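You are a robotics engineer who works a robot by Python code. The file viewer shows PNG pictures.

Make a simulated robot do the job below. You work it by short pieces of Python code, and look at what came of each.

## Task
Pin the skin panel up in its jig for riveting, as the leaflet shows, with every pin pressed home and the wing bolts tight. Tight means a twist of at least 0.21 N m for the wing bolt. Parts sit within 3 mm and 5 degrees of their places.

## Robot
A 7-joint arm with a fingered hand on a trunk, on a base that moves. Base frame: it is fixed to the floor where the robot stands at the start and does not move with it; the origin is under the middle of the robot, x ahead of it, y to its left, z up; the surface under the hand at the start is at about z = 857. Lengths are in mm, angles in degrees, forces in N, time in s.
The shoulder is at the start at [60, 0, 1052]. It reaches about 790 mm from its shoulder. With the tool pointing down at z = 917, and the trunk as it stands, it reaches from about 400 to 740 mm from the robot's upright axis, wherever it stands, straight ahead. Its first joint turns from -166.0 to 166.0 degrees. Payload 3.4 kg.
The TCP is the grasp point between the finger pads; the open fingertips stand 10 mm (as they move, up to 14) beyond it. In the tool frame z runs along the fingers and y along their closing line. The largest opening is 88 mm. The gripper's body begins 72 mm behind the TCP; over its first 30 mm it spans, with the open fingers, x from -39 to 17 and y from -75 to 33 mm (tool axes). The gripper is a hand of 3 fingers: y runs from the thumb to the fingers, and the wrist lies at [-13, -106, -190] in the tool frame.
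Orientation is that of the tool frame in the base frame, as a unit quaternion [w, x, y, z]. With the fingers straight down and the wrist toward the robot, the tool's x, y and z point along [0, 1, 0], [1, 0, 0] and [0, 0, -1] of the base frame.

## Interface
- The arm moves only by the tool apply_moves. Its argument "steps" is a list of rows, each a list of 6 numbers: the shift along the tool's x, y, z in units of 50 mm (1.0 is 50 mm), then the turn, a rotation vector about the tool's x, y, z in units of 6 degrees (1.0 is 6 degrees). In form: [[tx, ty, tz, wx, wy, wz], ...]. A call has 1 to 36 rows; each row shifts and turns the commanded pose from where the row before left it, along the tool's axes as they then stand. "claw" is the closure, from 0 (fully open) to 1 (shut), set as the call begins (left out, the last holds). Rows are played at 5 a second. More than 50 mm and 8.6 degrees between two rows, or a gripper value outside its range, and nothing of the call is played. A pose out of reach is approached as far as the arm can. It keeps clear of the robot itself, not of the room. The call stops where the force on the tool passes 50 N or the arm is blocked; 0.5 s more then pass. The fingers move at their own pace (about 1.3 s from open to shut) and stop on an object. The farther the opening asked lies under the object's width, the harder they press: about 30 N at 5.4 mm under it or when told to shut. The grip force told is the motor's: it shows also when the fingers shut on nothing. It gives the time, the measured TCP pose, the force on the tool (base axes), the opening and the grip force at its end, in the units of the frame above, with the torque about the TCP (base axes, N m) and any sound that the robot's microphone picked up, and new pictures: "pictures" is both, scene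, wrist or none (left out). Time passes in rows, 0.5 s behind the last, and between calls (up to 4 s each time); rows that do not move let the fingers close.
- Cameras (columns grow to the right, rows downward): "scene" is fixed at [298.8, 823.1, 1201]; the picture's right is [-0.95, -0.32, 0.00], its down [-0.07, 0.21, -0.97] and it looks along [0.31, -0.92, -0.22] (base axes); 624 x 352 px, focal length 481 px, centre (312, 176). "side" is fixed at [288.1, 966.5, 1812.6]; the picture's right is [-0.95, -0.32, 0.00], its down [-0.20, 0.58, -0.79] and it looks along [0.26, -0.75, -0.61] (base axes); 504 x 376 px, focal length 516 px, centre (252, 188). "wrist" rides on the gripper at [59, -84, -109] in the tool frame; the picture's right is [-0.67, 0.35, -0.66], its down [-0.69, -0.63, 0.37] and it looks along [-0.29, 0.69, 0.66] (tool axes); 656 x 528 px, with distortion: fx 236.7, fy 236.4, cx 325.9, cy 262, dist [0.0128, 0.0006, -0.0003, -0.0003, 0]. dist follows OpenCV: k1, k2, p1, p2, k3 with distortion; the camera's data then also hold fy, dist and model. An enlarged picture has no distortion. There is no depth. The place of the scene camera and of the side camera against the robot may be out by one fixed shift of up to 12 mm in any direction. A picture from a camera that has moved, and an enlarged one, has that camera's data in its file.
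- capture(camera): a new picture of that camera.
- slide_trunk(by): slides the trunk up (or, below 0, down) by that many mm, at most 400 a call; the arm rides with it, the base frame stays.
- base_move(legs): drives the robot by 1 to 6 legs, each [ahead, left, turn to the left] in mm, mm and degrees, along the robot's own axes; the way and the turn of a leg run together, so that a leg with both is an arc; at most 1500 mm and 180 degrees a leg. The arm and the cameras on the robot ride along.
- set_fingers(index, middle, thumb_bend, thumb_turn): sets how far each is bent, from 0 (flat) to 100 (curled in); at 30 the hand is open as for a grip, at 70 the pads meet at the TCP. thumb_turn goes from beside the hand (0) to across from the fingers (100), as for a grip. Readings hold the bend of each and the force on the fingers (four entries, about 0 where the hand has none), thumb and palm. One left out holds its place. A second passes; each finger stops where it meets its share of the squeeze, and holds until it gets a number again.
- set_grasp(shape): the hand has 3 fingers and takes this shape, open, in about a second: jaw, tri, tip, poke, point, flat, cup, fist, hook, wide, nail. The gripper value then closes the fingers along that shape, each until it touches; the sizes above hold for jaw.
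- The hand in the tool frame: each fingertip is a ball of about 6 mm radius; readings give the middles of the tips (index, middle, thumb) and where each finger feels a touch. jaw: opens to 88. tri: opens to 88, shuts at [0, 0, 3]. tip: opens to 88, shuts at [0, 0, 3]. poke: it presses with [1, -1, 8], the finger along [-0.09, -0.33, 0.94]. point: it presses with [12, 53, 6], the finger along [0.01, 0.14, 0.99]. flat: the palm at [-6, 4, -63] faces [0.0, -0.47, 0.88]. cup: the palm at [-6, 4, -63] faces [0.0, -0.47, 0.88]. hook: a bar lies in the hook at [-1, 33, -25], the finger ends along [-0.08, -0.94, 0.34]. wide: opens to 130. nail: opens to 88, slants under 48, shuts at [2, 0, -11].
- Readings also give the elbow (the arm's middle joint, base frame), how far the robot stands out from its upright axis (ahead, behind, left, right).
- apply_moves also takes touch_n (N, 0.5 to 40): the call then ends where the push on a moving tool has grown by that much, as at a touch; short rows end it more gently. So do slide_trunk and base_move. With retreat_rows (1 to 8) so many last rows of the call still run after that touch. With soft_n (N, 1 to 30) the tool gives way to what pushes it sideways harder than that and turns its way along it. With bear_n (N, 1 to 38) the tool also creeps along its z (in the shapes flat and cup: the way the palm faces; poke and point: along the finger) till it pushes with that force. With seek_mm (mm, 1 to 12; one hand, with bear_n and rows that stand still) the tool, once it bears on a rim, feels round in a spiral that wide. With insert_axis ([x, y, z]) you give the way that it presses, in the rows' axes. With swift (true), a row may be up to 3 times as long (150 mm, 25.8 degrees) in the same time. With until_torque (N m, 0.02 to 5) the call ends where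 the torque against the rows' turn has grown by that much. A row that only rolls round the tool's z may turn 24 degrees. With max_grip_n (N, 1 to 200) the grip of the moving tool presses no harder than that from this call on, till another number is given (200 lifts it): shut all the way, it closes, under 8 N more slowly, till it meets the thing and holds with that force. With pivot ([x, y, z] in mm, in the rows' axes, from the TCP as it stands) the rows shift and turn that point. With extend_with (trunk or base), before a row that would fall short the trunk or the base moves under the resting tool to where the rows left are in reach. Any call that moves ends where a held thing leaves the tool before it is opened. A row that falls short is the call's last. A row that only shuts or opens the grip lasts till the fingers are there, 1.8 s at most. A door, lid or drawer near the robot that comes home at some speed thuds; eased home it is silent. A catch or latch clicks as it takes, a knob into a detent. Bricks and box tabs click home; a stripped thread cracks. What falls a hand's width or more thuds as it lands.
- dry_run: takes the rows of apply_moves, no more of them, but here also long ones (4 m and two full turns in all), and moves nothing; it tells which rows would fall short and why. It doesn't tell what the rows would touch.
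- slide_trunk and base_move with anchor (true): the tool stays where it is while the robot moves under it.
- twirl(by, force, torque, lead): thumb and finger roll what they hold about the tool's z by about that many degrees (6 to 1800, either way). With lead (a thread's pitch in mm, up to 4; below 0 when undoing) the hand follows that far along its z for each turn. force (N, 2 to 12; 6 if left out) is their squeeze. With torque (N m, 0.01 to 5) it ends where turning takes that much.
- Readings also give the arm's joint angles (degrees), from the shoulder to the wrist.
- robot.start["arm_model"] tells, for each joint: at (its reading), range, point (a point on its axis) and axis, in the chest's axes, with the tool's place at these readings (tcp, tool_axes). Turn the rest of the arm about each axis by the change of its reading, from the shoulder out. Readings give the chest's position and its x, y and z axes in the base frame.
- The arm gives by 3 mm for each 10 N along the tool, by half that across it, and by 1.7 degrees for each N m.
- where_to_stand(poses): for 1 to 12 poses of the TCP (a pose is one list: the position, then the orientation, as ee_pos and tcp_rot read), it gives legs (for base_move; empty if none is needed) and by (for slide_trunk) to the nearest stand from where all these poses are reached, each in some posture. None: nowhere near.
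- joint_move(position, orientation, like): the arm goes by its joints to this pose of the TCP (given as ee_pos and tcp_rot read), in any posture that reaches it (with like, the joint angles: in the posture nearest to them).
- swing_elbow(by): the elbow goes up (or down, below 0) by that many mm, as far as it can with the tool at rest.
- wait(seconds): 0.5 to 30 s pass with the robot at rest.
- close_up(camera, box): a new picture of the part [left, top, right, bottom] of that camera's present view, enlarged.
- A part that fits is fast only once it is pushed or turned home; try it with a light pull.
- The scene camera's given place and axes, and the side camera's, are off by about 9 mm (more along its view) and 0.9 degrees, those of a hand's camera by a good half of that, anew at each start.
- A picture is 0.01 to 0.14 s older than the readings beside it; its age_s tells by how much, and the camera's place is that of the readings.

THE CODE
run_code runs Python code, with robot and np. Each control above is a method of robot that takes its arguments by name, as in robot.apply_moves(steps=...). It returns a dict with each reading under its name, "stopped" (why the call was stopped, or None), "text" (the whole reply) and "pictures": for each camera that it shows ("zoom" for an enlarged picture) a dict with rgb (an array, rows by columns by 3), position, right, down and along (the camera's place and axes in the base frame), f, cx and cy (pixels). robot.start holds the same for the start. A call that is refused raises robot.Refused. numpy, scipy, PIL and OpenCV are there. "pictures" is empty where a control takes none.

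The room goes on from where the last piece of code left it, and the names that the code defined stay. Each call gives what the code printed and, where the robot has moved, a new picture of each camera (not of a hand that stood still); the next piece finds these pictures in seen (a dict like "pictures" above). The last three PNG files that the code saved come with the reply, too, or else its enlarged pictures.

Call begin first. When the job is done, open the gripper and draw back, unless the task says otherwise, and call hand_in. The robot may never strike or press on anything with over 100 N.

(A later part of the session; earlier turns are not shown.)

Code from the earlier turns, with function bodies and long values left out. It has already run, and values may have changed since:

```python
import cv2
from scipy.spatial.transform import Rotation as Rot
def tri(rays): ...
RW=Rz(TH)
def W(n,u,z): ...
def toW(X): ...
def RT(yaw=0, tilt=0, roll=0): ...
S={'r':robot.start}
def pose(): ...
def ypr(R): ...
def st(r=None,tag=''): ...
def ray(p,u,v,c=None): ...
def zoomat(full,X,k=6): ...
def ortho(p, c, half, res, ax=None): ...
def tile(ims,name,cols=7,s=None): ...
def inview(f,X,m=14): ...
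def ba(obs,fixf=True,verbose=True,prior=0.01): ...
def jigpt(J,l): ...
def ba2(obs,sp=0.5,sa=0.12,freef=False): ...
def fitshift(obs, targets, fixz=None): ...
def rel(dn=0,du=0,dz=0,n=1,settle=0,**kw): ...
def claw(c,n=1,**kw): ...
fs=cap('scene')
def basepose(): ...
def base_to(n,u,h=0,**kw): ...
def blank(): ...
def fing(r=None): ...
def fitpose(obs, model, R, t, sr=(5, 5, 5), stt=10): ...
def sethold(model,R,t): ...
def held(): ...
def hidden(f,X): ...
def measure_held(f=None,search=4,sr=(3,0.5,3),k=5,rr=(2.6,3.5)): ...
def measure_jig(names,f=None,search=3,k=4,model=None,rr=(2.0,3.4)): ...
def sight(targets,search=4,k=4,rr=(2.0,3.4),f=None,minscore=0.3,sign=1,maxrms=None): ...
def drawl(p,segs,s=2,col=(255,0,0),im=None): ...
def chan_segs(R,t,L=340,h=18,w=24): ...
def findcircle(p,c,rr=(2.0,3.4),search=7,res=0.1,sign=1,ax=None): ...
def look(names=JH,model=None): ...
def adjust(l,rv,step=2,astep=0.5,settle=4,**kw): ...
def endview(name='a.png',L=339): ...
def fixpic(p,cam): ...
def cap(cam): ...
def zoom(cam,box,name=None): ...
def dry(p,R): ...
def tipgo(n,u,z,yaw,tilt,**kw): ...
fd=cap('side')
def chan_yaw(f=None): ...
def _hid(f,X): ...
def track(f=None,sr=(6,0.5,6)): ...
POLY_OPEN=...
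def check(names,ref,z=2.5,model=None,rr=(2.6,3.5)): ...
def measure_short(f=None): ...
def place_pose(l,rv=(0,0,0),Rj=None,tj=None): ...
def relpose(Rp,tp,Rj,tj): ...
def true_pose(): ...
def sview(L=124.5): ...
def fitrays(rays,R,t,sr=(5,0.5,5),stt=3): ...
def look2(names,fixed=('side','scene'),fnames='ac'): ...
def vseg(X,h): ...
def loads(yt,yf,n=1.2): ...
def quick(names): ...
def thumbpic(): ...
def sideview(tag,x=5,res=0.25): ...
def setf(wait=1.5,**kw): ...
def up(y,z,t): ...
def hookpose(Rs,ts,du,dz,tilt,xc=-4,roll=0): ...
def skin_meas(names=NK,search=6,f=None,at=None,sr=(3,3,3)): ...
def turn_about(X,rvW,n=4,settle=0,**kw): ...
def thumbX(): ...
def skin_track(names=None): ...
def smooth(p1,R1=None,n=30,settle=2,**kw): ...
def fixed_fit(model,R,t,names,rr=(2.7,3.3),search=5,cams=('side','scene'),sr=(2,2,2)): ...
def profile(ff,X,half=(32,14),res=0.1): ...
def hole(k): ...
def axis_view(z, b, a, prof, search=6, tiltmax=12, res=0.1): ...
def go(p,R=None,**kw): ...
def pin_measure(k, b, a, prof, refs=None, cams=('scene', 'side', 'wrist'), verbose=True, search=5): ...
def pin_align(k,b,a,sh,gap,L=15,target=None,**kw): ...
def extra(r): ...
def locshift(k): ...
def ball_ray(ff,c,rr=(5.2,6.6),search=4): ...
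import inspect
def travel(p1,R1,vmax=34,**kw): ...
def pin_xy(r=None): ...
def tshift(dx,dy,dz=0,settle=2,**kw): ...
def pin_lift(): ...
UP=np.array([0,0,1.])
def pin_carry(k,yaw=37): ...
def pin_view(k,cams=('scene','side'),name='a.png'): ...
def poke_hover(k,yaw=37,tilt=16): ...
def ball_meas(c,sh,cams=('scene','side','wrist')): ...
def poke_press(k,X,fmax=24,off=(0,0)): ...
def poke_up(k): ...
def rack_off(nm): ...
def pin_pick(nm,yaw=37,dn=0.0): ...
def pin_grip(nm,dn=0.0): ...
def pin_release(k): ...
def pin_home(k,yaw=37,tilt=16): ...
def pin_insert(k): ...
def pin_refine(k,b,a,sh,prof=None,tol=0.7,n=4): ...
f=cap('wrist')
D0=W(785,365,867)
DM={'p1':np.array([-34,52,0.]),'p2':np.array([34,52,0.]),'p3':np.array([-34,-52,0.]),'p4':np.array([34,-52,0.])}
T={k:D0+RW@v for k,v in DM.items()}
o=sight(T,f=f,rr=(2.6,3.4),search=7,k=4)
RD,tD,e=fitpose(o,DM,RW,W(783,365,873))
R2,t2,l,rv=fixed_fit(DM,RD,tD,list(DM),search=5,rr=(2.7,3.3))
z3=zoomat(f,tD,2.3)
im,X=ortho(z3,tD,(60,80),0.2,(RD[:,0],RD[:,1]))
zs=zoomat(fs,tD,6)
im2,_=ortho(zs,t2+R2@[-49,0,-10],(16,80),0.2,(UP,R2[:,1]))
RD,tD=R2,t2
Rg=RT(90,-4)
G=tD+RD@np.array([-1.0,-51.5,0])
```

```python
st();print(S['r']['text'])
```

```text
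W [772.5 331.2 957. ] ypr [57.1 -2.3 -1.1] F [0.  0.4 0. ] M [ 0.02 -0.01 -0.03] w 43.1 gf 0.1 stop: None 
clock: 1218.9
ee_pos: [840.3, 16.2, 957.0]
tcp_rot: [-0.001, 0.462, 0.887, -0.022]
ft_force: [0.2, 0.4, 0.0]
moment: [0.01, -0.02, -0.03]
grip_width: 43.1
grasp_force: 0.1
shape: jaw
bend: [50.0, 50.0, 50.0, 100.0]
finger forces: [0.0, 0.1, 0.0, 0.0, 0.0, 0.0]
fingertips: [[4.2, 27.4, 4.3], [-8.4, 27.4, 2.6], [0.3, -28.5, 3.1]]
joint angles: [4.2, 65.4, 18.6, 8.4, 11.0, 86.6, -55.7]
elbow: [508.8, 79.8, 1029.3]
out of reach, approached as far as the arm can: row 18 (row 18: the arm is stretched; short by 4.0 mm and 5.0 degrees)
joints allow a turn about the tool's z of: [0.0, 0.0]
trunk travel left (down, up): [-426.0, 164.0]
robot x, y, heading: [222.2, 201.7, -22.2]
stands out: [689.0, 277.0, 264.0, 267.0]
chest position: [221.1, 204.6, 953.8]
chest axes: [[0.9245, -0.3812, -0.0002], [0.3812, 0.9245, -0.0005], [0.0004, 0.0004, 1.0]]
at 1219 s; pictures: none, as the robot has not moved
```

```python
travel(W(700,320,1000),RT(45));print(S['r']['joint angles'])
base_to(128,175);st()
Rg=RT(50,-3)
# finger-pair centre and thumb centre in the plate frame
fc=np.array([-10.55,-25.55,0]);tc=np.array([-48.2,-66.2,0])
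mid=(fc+tc)/2
G=tD+RD@mid-Rg@np.array([-1.0,0,0])
print(toW(G))
travel(G+[0,0,50],Rg);st();print(S['r']['joint angles'])
TT=[]
for c_ in (0.45,0.51,0.45,0.51,0.45,0.51,0.45,0.51):
    r=claw(c_,2);TT.append(r['fingertips']);print(c_,r['grip_width'],r['fingertips'])
print(np.mean(TT,0).round(2))
```

```text
[18.9, 24.6, 20.7, 70.3, 20.0, 61.9, -52.7]
base [126.6 174.8  -0.1] None
 W [697.9 221.6 999.2] ypr [44.9 -0.4  0. ] F [ 0.3 -1.  -0.7] M [ 0.02  0.03 -0.03] w 43.1 gf 0.0 stop: None 
[752.17 320.14 873.69]
 W [752.  320.7 923.5] ypr [50.1 -2.9  0.1] F [ 0.9  1.1 -0.1] M [0.04 0.03 0.  ] w 43.1 gf 0.1 stop: None 
[2.2, 44.6, 19.1, 52.6, 10.3, 58.5, -45.1]
0.45 47.8 [[4.8, 30.2, 3.3], [-8.7, 30.2, 2.9], [0.2, -29.6, 2.5]]
0.51 42.2 [[4.5, 26.6, 3.1], [-8.5, 28.1, 4.3], [0.3, -27.3, 1.7]]
0.45 47.1 [[4.7, 29.6, 2.6], [-9.2, 30.2, 5.0], [-0.1, -31.0, 2.7]]
0.51 42.4 [[4.9, 27.7, 2.9], [-9.4, 28.6, 3.7], [-0.7, -26.6, 2.2]]
0.45 46.6 [[5.2, 30.1, 3.2], [-10.1, 30.4, 4.2], [0.2, -30.2, 1.6]]
0.51 42.2 [[5.1, 27.2, 2.2], [-9.9, 28.2, 3.4], [0.7, -28.0, 2.1]]
0.45 47.1 [[4.8, 30.1, 3.5], [-10.4, 30.2, 2.9], [-0.1, -31.0, 2.3]]
0.51 42.8 [[5.1, 26.9, 3.3], [-10.6, 27.7, 2.8], [0.1, -27.2, 2.5]]
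[[  4.89  28.55   3.01]
 [ -9.6   29.2    3.65]
 [  0.08 -28.86   2.2 ]]
at 1231 s; pictures: scene, wrist, side
```

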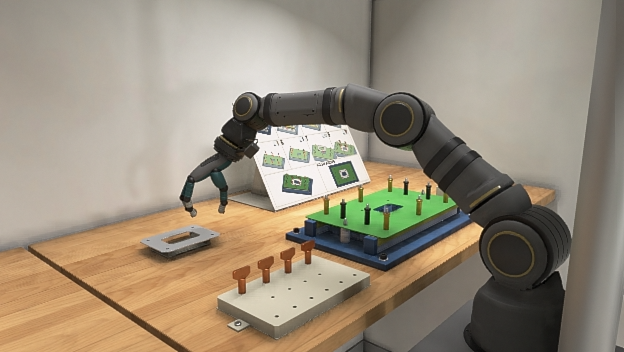

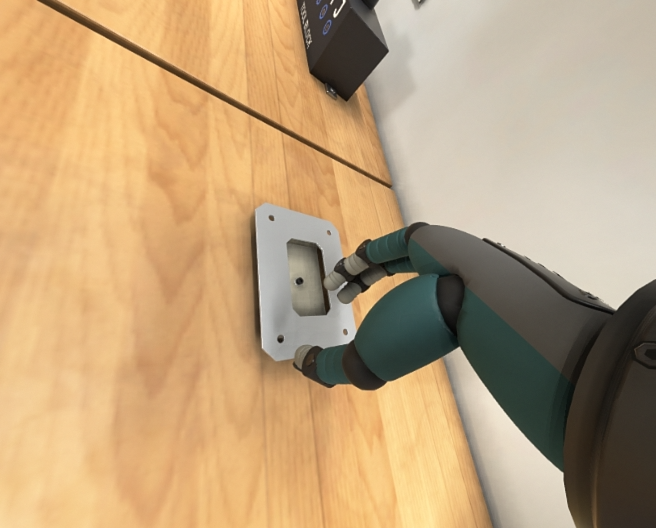

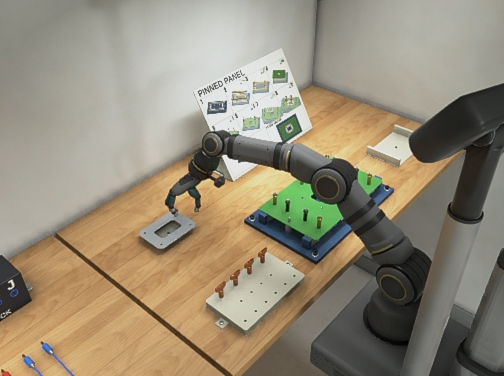

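```python
def dbl_sight(R,t,search=4,sr=(1,1,2)):
    f=cap('wrist');T={k:t+R@v for k,v in DM.items()};T={k:X for k,X in T.items() if inview(f,X,10) and not _hid(f,X)}
    S['ax']=(R[:,0],R[:,1]);o=sight(T,f=f,rr=(2.7,3.3),search=search,k=4,minscore=0.5);S['ax']=None
    if len(o)<2: raise RuntimeError('too few holes '+str(list(T)))
    R1,t1,e=fitpose(o,DM,R,t,sr=sr,stt=3);print('dbl',list(o),toW(t1),np.degrees(Rot.from_matrix(RW.T@R1).as_rotvec()),round(e,2));return R1,t1
POLY=POLY_OPEN
claw(0.38,2)
fc=np.array([-9.9,-24.9,0]);mid=(fc+tc)/2;Rg=RT(49.6,-2)
def gpose(t,h): return t+RD@mid-Rg@np.array([-1.1,0,0])+[0,0,h]
R1,t1=dbl_sight(RD,tD,sr=(0.2,0.2,0.3))
go(gpose(t1,16),Rg,step=8,settle=2);st()
R1,t1=dbl_sight(RD,t1,sr=(0.2,0.2,0.3))
r=go(gpose(t1,2.6),Rg,step=2,settle=2,touch_n=2);st();fing()
R1,t1=dbl_sight(RD,t1,sr=(0.2,0.2,0.3));print('err',toW(pose()[0]-gpose(t1,2.6)))
z1=zoomat(fs,G,6);z2=zoomat(fd,G,6);z3=zoomat(cap('wrist'),G,2.5)
tile([z1['rgb'],z2['rgb'],z3['rgb']],'a.png',cols=3)
```

```text
dbl ['p1', 'p2', 'p3'] [783.1  365.64 872.33] [ 0.24 -0.05 -0.2 ] 0.03
 W [752.2 318.6 890. ] ypr [49.5 -2.4  0. ] F [ 0.8 -0.  -0.6] M [0.   0.   0.01] w 52.7 gf 0.0 stop: None 
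dbl ['p1', 'p2', 'p3'] [782.61 365.18 874.81] [-0.01  0.   -0.18] 0.01
 W [752.7 320.6 875.4] ypr [49.4 -2.  -0.2] F [-0.   0.1  0.3] M [-0.03  0.01  0.01] w 53.2 gf 0.2 stop: None 
   tips [[5.1, 33.8, 3.2], [-9.7, 33.1, 3.1], [-0.8, -33.5, 2.6]] ff [0.1, 0.0, 0.0, 0.0, 0.4, 0.0] touch [None, None, [0.8, -27.6, 4.4]] bend [45.0, 45.0, 47.0, 100.0]
dbl ['p1', 'p2', 'p3'] [782.86 365.94 872.9 ] [ 0.09 -0.04 -0.35] 0.0
err [-0.19 -0.54 -0.07]
at 1235 s; pictures: scene, wrist, side, a.png
```

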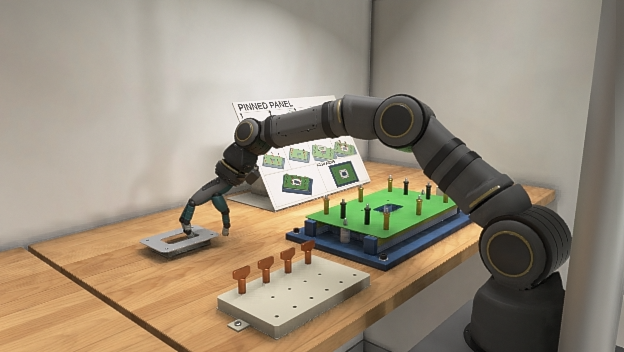

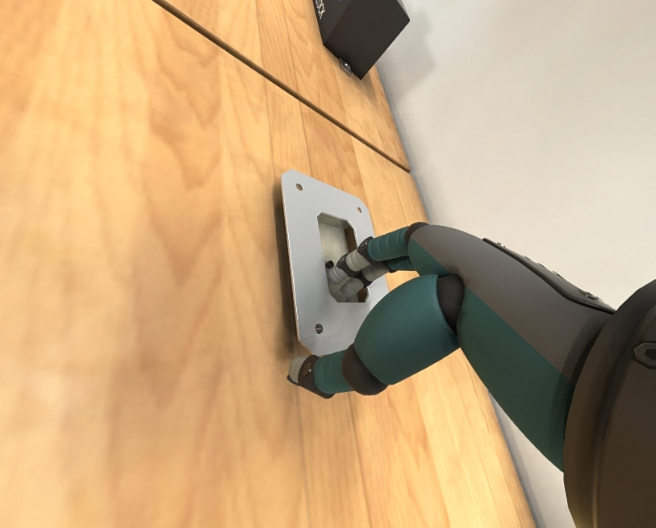

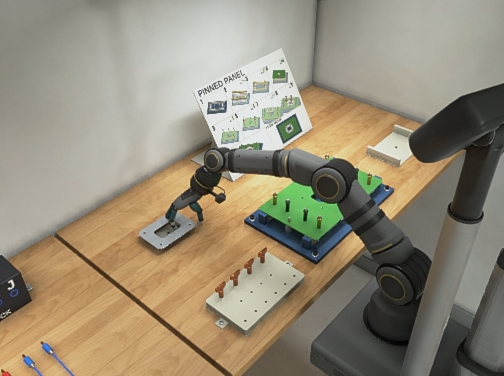

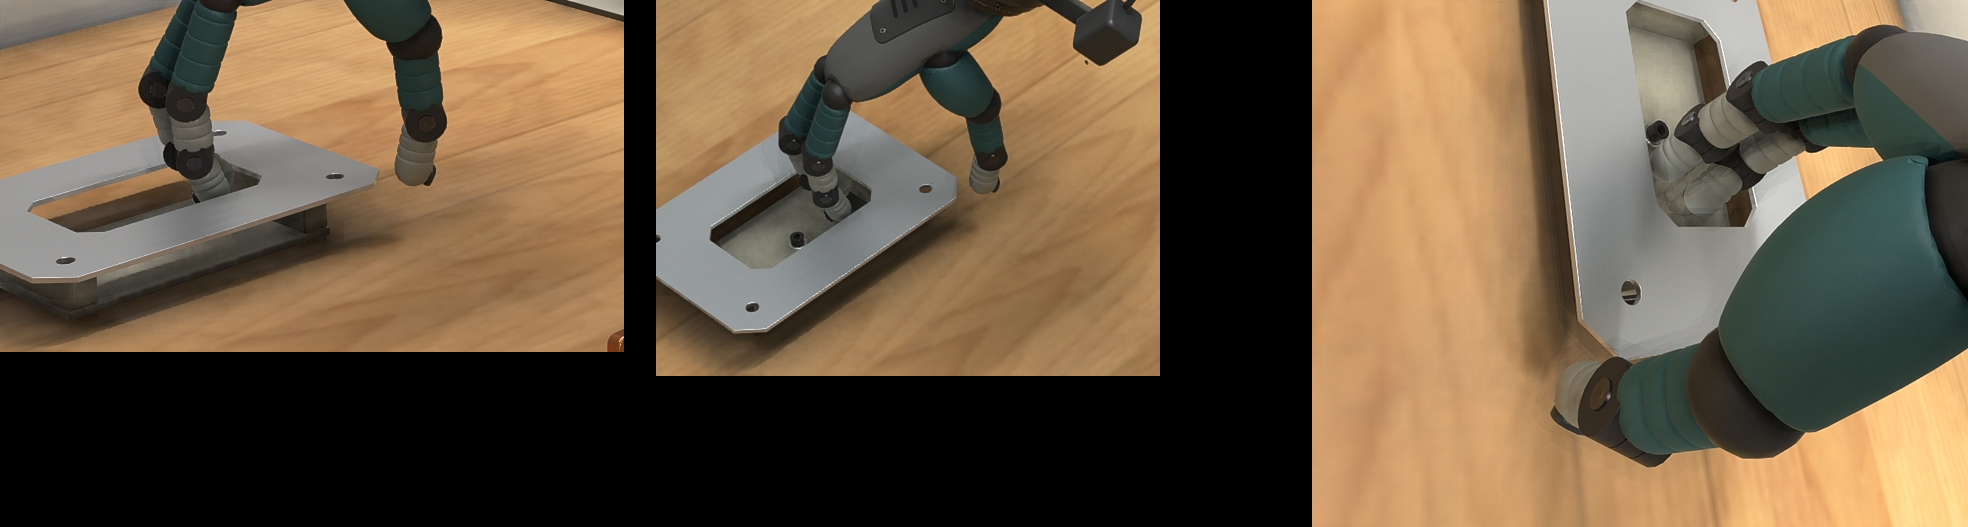

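```python
tshift(0,-3.3,0,claw=0.36);st();fing()
R1,t1=dbl_sight(RD,t1,sr=(0.2,0.2,0.5))
p,R=pose();print('corner in tool',R.T@(t1+R1@[-49,-67,0]-p),'inner',R.T@(t1+R1@[-21,-36,0]-p))
r=claw(1,6,max_grip_n=7);st();fing()
r=claw(1,4,max_grip_n=11);st();fing()
R1,t1=dbl_sight(R1,t1,sr=(1,1,1))
z1=zoomat(fs,G,6);z2=zoomat(fd,G,6);z3=zoomat(cap('wrist'),G,2.5)
tile([z1['rgb'],z2['rgb'],z3['rgb']],'a.png',cols=3)
```

```text
W [751.7 318.2 875.1] ypr [49.5 -1.8 -0. ] F [ 0.2 -0.1  0.2] M [-0.02  0.02  0.02] w 54.7 gf 0.1 stop: None 
   tips [[5.2, 33.9, 3.5], [-10.7, 33.7, 3.4], [-0.4, -35.1, 1.3]] ff [0.0, 0.0, 0.0, 0.1, 0.0, 0.1] touch None bend [45.0, 45.0, 46.0, 100.0]
dbl ['p1', 'p2', 'p3'] [783.74 365.81 872.29] [ 0.01  0.   -0.35] 0.0
corner in tool [  0.87 -25.69   3.67] inner [-0.61 16.04  2.28]
 W [750.  317.5 875.1] ypr [49.5 -1.8 -0. ] F [ 0.7 -0.1  1.9] M [-0.    0.03  0.05] w 30.1 gf 6.2 stop: None 
   tips [[4.6, 19.9, 3.9], [-8.5, 23.6, 3.1], [0.4, -20.0, 2.1]] ff [1.2, 2.0, 0.0, 0.1, 3.2, 0.0] touch [[8.7, 18.0, 4.3], [-10.6, 18.7, 2.2], [1.7, -21.2, 9.8]] bend [58.0, 55.0, 57.0, 100.0]
 W [750.4 320.4 877.4] ypr [49.8 -1.8 -0. ] F [-1.1  2.9  3.5] M [ 0.02 -0.04  0.06] w 18.3 gf 8.9 stop: None 
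   tips [[5.3, 10.6, 2.2], [-8.6, 19.3, 4.1], [1.6, -6.8, -0.2]] ff [0.4, 3.7, 0.0, 0.0, 3.4, 0.1] touch [[1.8, 8.7, 4.3], [-12.0, 18.0, 7.3], [-3.4, -7.4, 7.2]] bend [66.0, 58.0, 62.0, 100.0]
Traceback (most recent call last):
  File "code149", line 6, in <module>
    R1,t1=dbl_sight(R1,t1,sr=(1,1,1))
          ~~~~~~~~~^^^^^^^^^^^^^^^^^^
  File "code148", line 4, in dbl_sight
    if len(o)<2: raise RuntimeError('too few holes '+str(list(T)))
                 ^^^^^^^^^^^^^^^^^^^^^^^^^^^^^^^^^^^^^^^^^^^^^^^^^
RuntimeError: too few holes ['p1', 'p2', 'p3']
at 1239 s; pictures: scene, wrist, side, 2399_zoom.png, 2403_zoom.png, 2404_zoom.png
```

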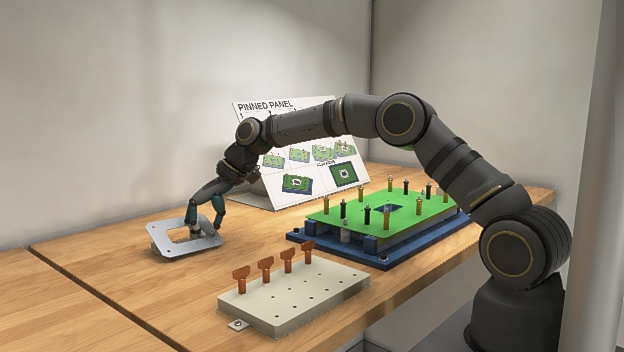

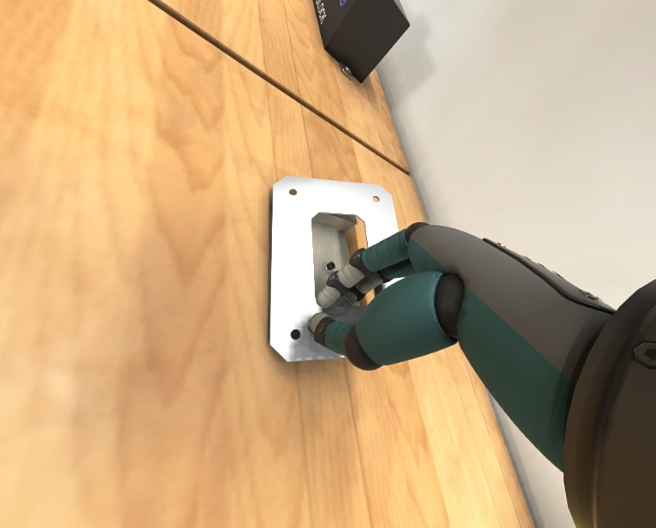

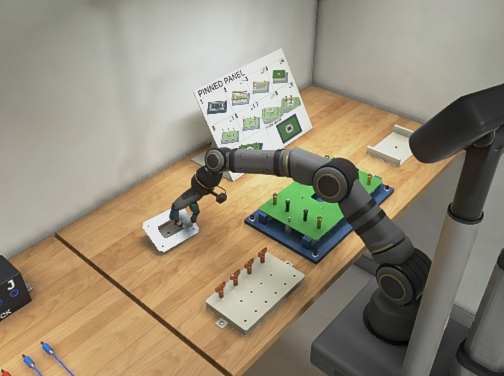

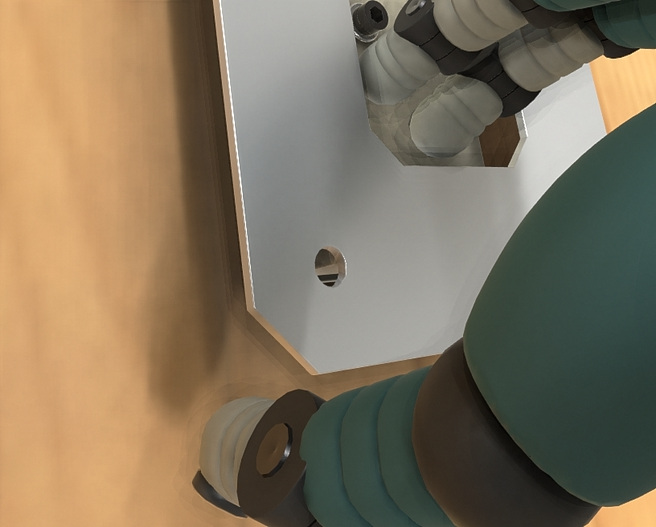

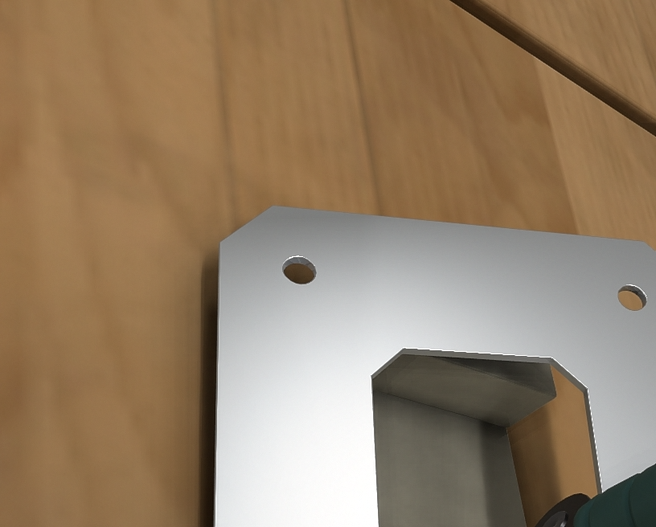

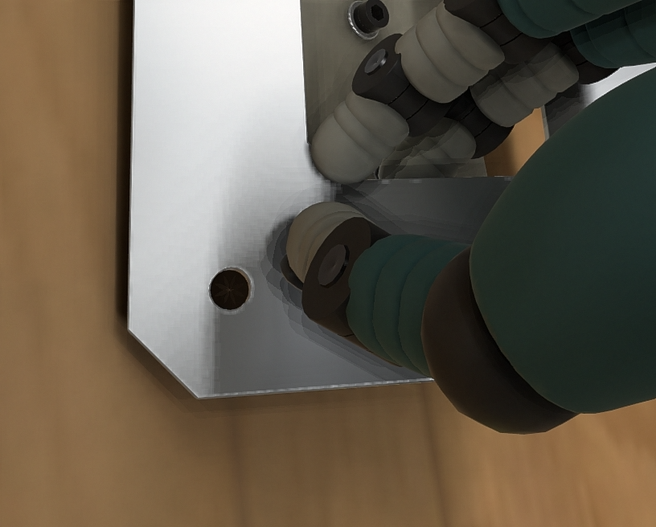

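```python
z1=zoomat(fs,tD,5);z2=zoomat(fd,tD,6);f=cap('wrist');z3=zoomat(f,tD,2.2)
tile([z1['rgb'],z2['rgb'],z3['rgb']],'a.png',cols=3)
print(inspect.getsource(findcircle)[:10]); 
# holes by eye in the wrist picture
uv={'p1':(293,192),'p2':(376,199),'p3':(295.5,334.5)}
rays=[(DM[k],*ray(f,*v),0.3) for k,v in uv.items()]
for k,v in {'p1':(171,252)}.items(): rays.append((DM[k],*ray(fs,*v),1.0))
Rx,tx,e=fitrays(rays,RD@Rot.from_rotvec(np.radians([8,-20,0])).as_matrix(),tD+[0,0,8],sr=(20,20,20),stt=20);print(toW(tx),np.degrees(Rot.from_matrix(RW.T@Rx).as_rotvec()),e)
```

```text
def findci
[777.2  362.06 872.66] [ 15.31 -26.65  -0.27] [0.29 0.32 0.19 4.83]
at 1239 s; pictures: a.png
```

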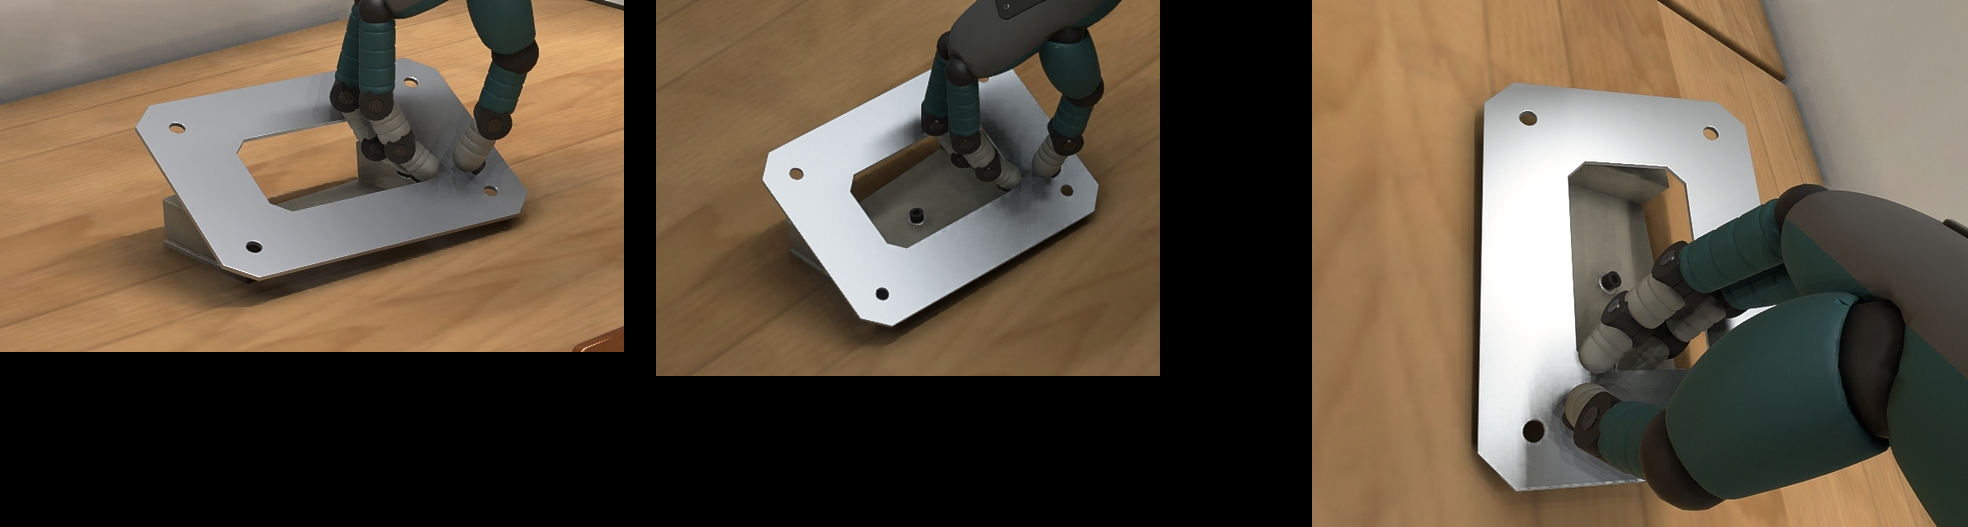

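```python
ims=[]
for c_ in (0.78,0.73,0.68,0.63,0.58,0.53,0.48,0.42,0.36,0.3):
    r=claw(c_,2);print(c_,r['grip_width'],r['finger forces'],toW(r['ft_force']).round(1),extra(r))
    ims.append(cv2.resize(zoomat(fs,tD,5)['rgb'],None,fx=0.6,fy=0.6,interpolation=cv2.INTER_AREA))
tile(ims,'a.png',cols=4)
```

```text
0.78 21.0 [0.0, 4.4, 0.0, 0.1, 0.7, 0.0] [1.  4.3 2.4] {}
0.73 23.0 [0.0, 2.5, 0.0, 0.0, 0.8, 0.0] [-0.1  1.9  0. ] {}
0.68 29.2 [0.1, 0.1, 0.0, 0.1, 0.5, 0.1] [-0.2 -0.1  0.4] {}
0.63 32.3 [0.0, 0.2, 0.0, 0.0, 0.7, 0.0] [-0.4  0.   0.4] {}
0.58 37.5 [0.1, 0.3, 0.1, 0.0, 1.0, 0.0] [-0.5  0.4  2.5] {}
0.53 41.4 [0.0, 0.6, 0.0, 0.0, 1.0, 0.0] [-0.9 -0.5  0.9] {}
0.48 46.7 [0.0, 0.4, 0.0, 0.1, 0.8, 0.0] [-0.5  0.1  0.9] {}
0.42 51.6 [0.0, 1.0, 0.1, 0.0, 1.1, 0.0] [-1.4  0.1  1.8] {}
0.36 41.6 [0.0, 0.3, 0.0, 0.0, 1.0, 0.0] [-0.7  0.8  1.4] {}
0.3 59.6 [0.0, 0.0, 0.1, 0.0, 0.3, 0.1] [-0.3 -0.3  1. ] {}
at 1251 s; pictures: scene, wrist, side, a.png
```

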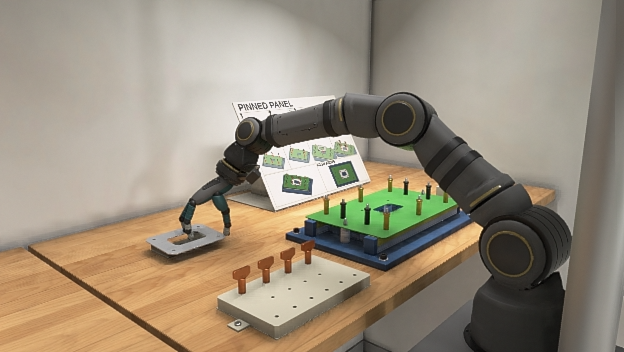

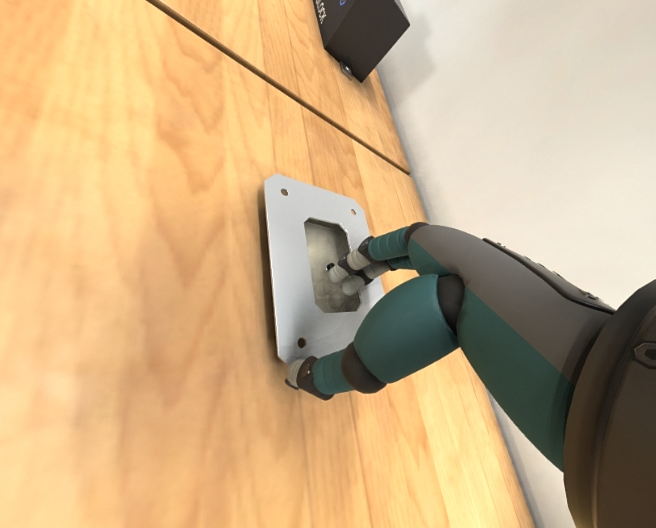

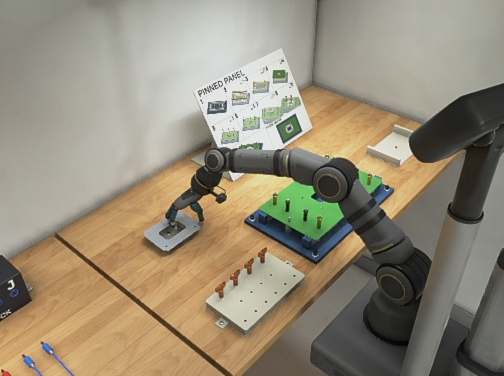

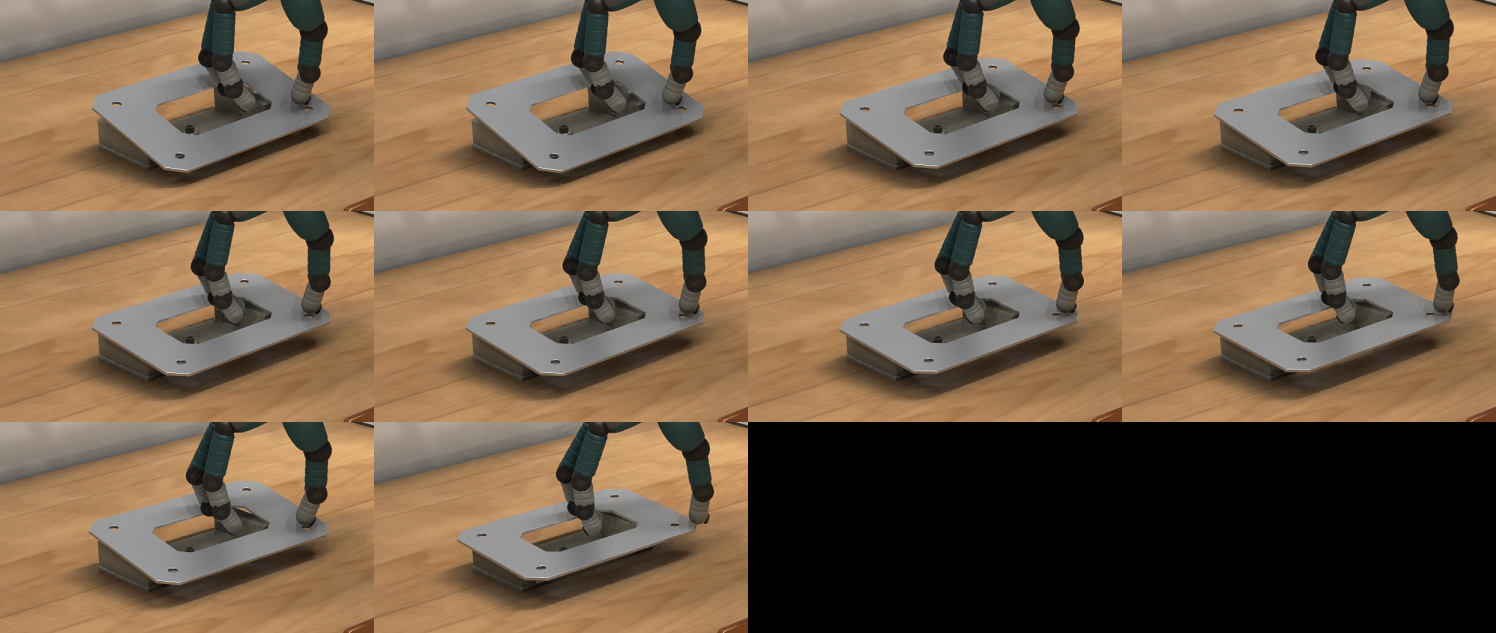

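```python
r=rel(dz=8,n=8,touch_n=3);st();fing()
r=rel(dz=30,n=6,touch_n=3);st();fing()
R1,t1=dbl_sight(RD,W(771,362,873.7),search=9,sr=(2,2,5))
R2,t2,l,rv=fixed_fit(DM,R1,t1,list(DM),search=4,rr=(2.7,3.3));print(toW(t2),np.degrees(Rot.from_matrix(RW.T@R2).as_rotvec()))
z1=zoomat(fs,tD,6);z2=zoomat(fd,tD,6);z3=zoomat(cap('wrist'),t2,2.2)
tile([z1['rgb'],z2['rgb'],z3['rgb']],'a.png',cols=3)
```

```text
W [751.6 319.6 883.4] ypr [49.6 -1.8 -0. ] F [0.7 0.6 0.3] M [-0.01  0.01  0.01] w 61.1 gf 0.1 stop: None 
   tips [[4.3, 35.9, 2.8], [-10.2, 35.9, 2.8], [0.5, -37.2, 3.1]] ff [0.0, 0.1, 0.0, 0.0, 0.0, 0.0] touch None bend [42.0, 43.0, 42.0, 99.0]
 W [751.8 318.7 913.7] ypr [49.7 -1.9 -0.1] F [-0.6 -0.3  0.5] M [0.   0.   0.01] w 61.1 gf 0.1 stop: None 
   tips [[4.3, 35.9, 2.8], [-10.2, 35.9, 2.8], [0.5, -37.2, 3.1]] ff [0.0, 0.0, 0.0, 0.1, 0.1, 0.0] touch None bend [42.0, 43.0, 42.0, 99.0]
dbl ['p1', 'p2', 'p3'] [769.89 360.59 872.31] [ 0.44  0.26 -0.07] 0.0
fixed 8 REL [236.17 365.49 -22.81] [-0.    0.02  0.1 ] med 0.11 max 0.13
[768.6  360.84 873.74] [-0.    0.02 -0.03]
at 1254 s; pictures: scene, wrist, side, a.png
```

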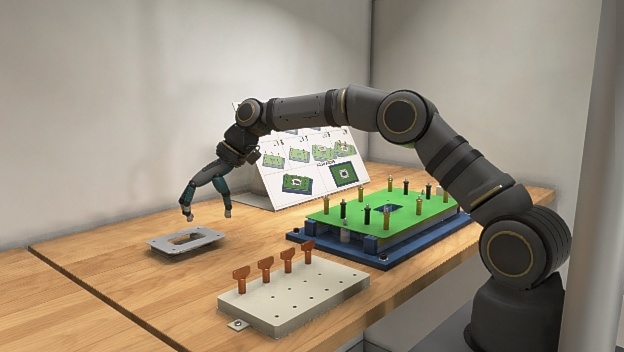

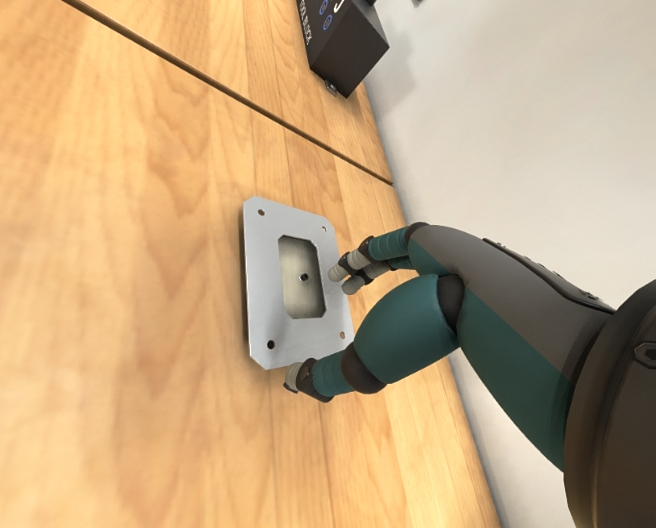

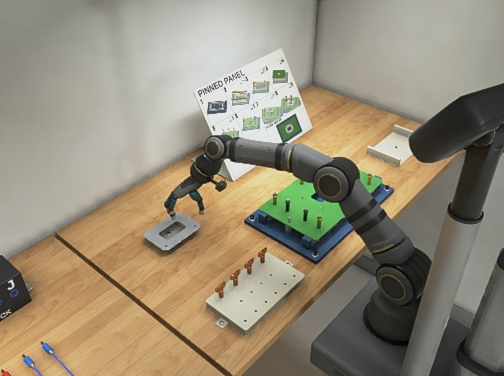

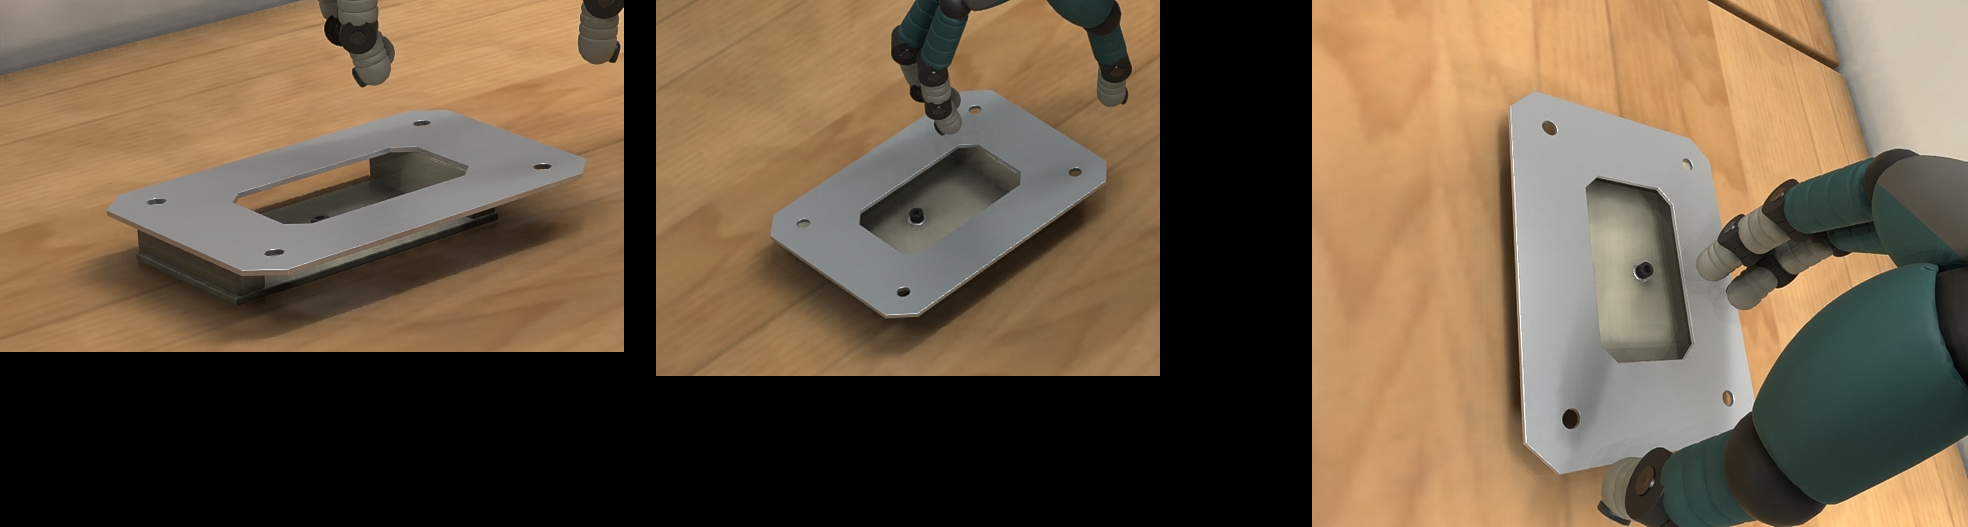

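```python
RD,tD=R2,t2
rel(dz=20,n=2)
base_to(128,260)
Rg=RT(0,0)
def gpose(t,h): return t+RD@np.array([-35.,0,0])-Rg@np.array([-1.5,0,0])+[0,0,h]
travel(gpose(tD,40),Rg,claw=0.55);st();print(S['r']['joint angles'])
TT=[]
for c_ in (0.62,0.68,0.62,0.68,0.62,0.68,0.62,0.68):
    r=claw(c_,2);TT.append(r['fingertips'])
print(np.mean(TT,0).round(2));claw(0.55,2)
R1,t1=dbl_sight(RD,tD,sr=(0.2,0.2,0.3))
go(gpose(t1,14),Rg,step=8,settle=2);st()
R1,t1=dbl_sight(RD,t1,sr=(0.2,0.2,0.3))
r=go(gpose(t1,0.4),Rg,step=2,settle=2,touch_n=2);st();fing()
R1,t1=dbl_sight(RD,t1,sr=(0.2,0.2,0.3));print('err',toW(pose()[0]-gpose(t1,0.4)))
def dbl_view(G,name='a.png'):
    z1=zoomat(fs,G,6);z2=zoomat(fd,G,6);z3=zoomat(cap('wrist'),G,2.5)
    tile([z1['rgb'],z2['rgb'],z3['rgb']],name,cols=3)
G=gpose(tD,0);dbl_view(G)
```

```text
base [126.8 259.2   0. ] None
 W [735.7 363.2 912. ] ypr [ 0.2 -0.1 -0.1] F [ 0.3  0.6 -0.1] M [ 0.04 -0.01  0.03] w 40.4 gf 0.1 stop: None 
[-17.1, 26.3, -6.9, 82.7, -6.6, 35.0, 15.6]
[[  4.94  20.58   3.08]
 [ -9.58  21.24   2.92]
 [  0.14 -21.35   1.72]]
dbl ['p1', 'p2', 'p4'] [769.03 360.65 871.2 ] [-0.1   0.06 -0.01] 0.01
 W [733.6 361.7 886.4] ypr [-0.3 -0.   0. ] F [-0.7  0.1  0.3] M [-0.03 -0.01 -0.01] w 37.9 gf 0.1 stop: None 
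dbl ['p1', 'p2'] [768.94 360.49 873.18] [ 0.    0.   -0.01] 0.0
 W [733.8 361.8 874.4] ypr [ 0.2 -0.3  0.1] F [-0.1  0.4  0. ] M [-0.01  0.01  0.01] w 37.9 gf 0.1 stop: None 
   tips [[6.0, 25.4, 2.6], [-8.7, 26.1, 2.4], [0.4, -26.2, 2.9]] ff [0.0, 0.0, 0.1, 0.1, 0.0, 0.0] touch None bend [52.0, 52.0, 53.0, 100.0]
dbl ['p1', 'p2'] [769.07 360.85 872.65] [-0.01  0.03  0.01] 0.0
err [-0.3  -0.52  1.34]
at 1272 s; pictures: scene, wrist, side, a.png
```

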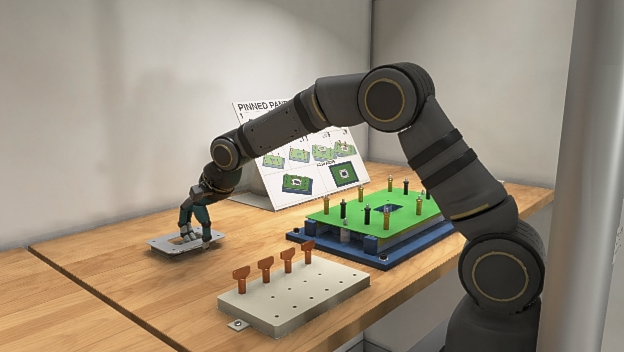

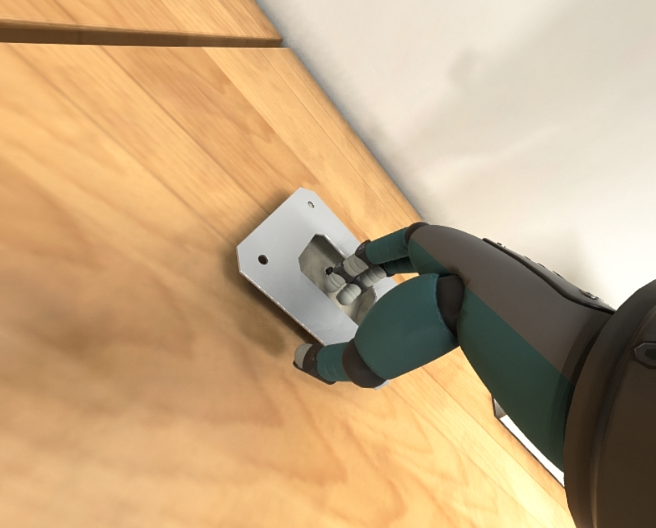

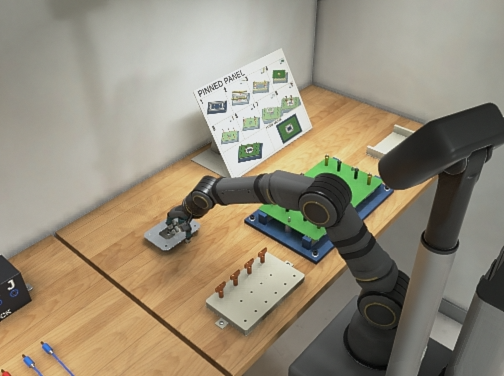

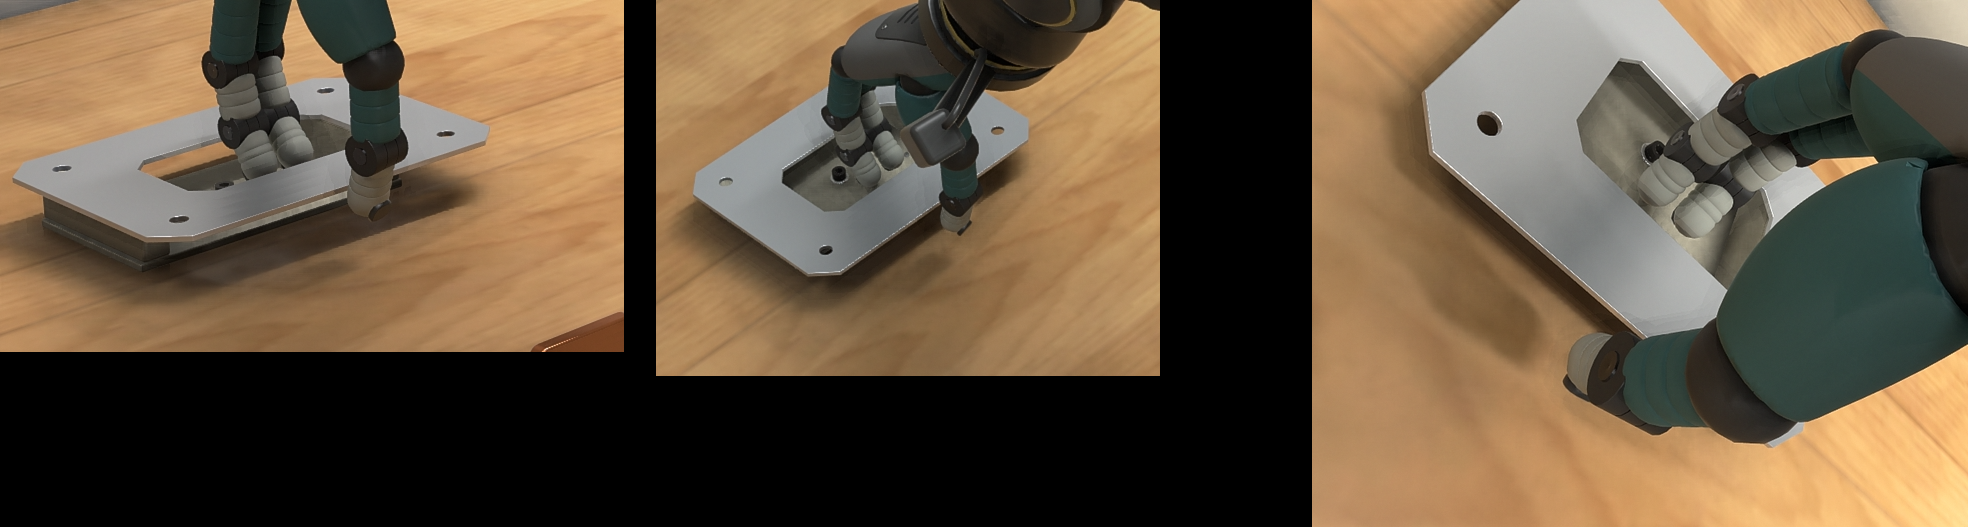

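```python
def tip_meas(loc,cams=('scene','side'),rr=(5.0,6.8),sh=np.zeros(3)):
    p,R=pose();c=p+R@np.array(loc)-sh;rays=[];ims=[];rs=[]
    for cam in cams:
        ff={'scene':fs,'side':fd}.get(cam) or cap('wrist');off=sh if cam=='wrist' else np.zeros(3)
        o,d,r_,vis=ball_ray(ff,c+off,rr=rr,search=3.5);rays.append((o-off,d));ims.append(vis);rs.append(round(r_,1))
    X,e=tri(rays);return X,e,rs,np.hstack(ims)
sh=t1-tD;ims=[]
for nm,loc in (('thumb',(0.1,-26,2)),('middle',(-9.5,26,3))):
    X,e,rs,v=tip_meas(loc,cams=('scene','side','wrist'),sh=sh);ims.append(v);print(nm,RD.T@(X-tD),np.round(e,2),rs)
tile(ims,'a.png',cols=1)
```

```text
thumb [-60.89   0.35  -0.99] [0.43 0.46 0.36] [np.float64(5.6), np.float64(6.6), np.float64(6.4)]
middle [-14.19  -5.18   3.89] [0.21 0.58 0.42] [np.float64(6.6), np.float64(5.4), np.float64(5.8)]
at 1272 s; pictures: a.png
```

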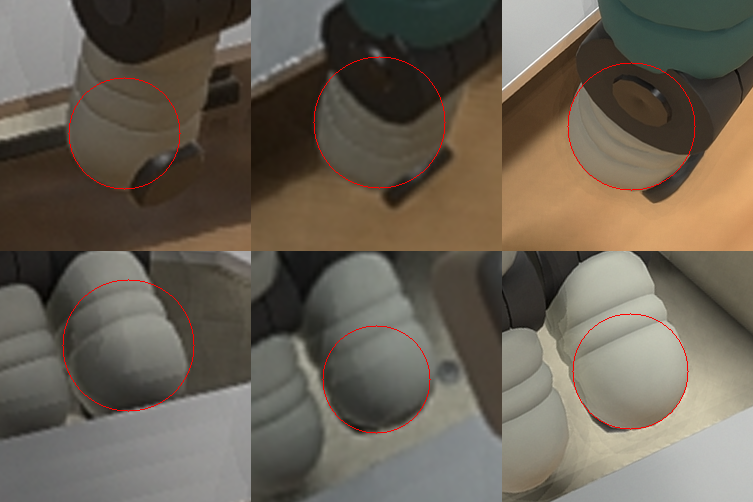

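```python
rel(dn=0.3,du=0.4,dz=-1.6,settle=2);R1,t1=dbl_sight(RD,t1,sr=(0.2,0.2,0.3));print('err',toW(pose()[0]-gpose(t1,0.4)))
e=toW(pose()[0]-gpose(t1,0.4))
if e[2]>0.4:
    rel(dz=-e[2]*0.8,settle=2);R1,t1=dbl_sight(RD,t1,sr=(0.2,0.2,0.3));print('err',toW(pose()[0]-gpose(t1,0.4)))
r=claw(0.64,3,max_grip_n=5);st();fing()
r=claw(1,5,max_grip_n=5);st();fing()
dbl_view(G)
```

```text
dbl ['p1', 'p2'] [768.12 361.59 871.18] [-0.01  0.03  0.03] 0.0
err [-0.22  0.1  -0.1 ]
 W [732.9 363.2 871.6] ypr [ 0.2 -0.3  0.1] F [ 0.2 -0.8  0.3] M [ 0.    0.   -0.01] w 31.5 gf 0.0 stop: None 
   tips [[5.4, 21.1, 3.5], [-9.0, 22.4, 2.8], [0.2, -22.0, 1.9]] ff [0.0, 0.0, 0.0, 0.1, 0.1, 0.1] touch None bend [56.0, 55.0, 55.0, 100.0]
 W [732.9 363.2 871.4] ypr [ 0.2 -0.3  0.1] F [ 0.4 -0.3  0.6] M [-0.01  0.03 -0.02] w 23.9 gf 5.8 stop: None 
   tips [[5.1, 17.1, 3.5], [-9.0, 18.3, 4.1], [0.3, -20.5, 2.7]] ff [2.9, 1.3, 0.0, 0.1, 4.0, 0.0] touch [[5.4, 13.6, 3.6], [-8.6, 13.0, 3.6], [0.0, -14.9, 1.8]] bend [60.0, 59.0, 58.0, 100.0]
at 1276 s; pictures: scene, wrist, side, a.png
```

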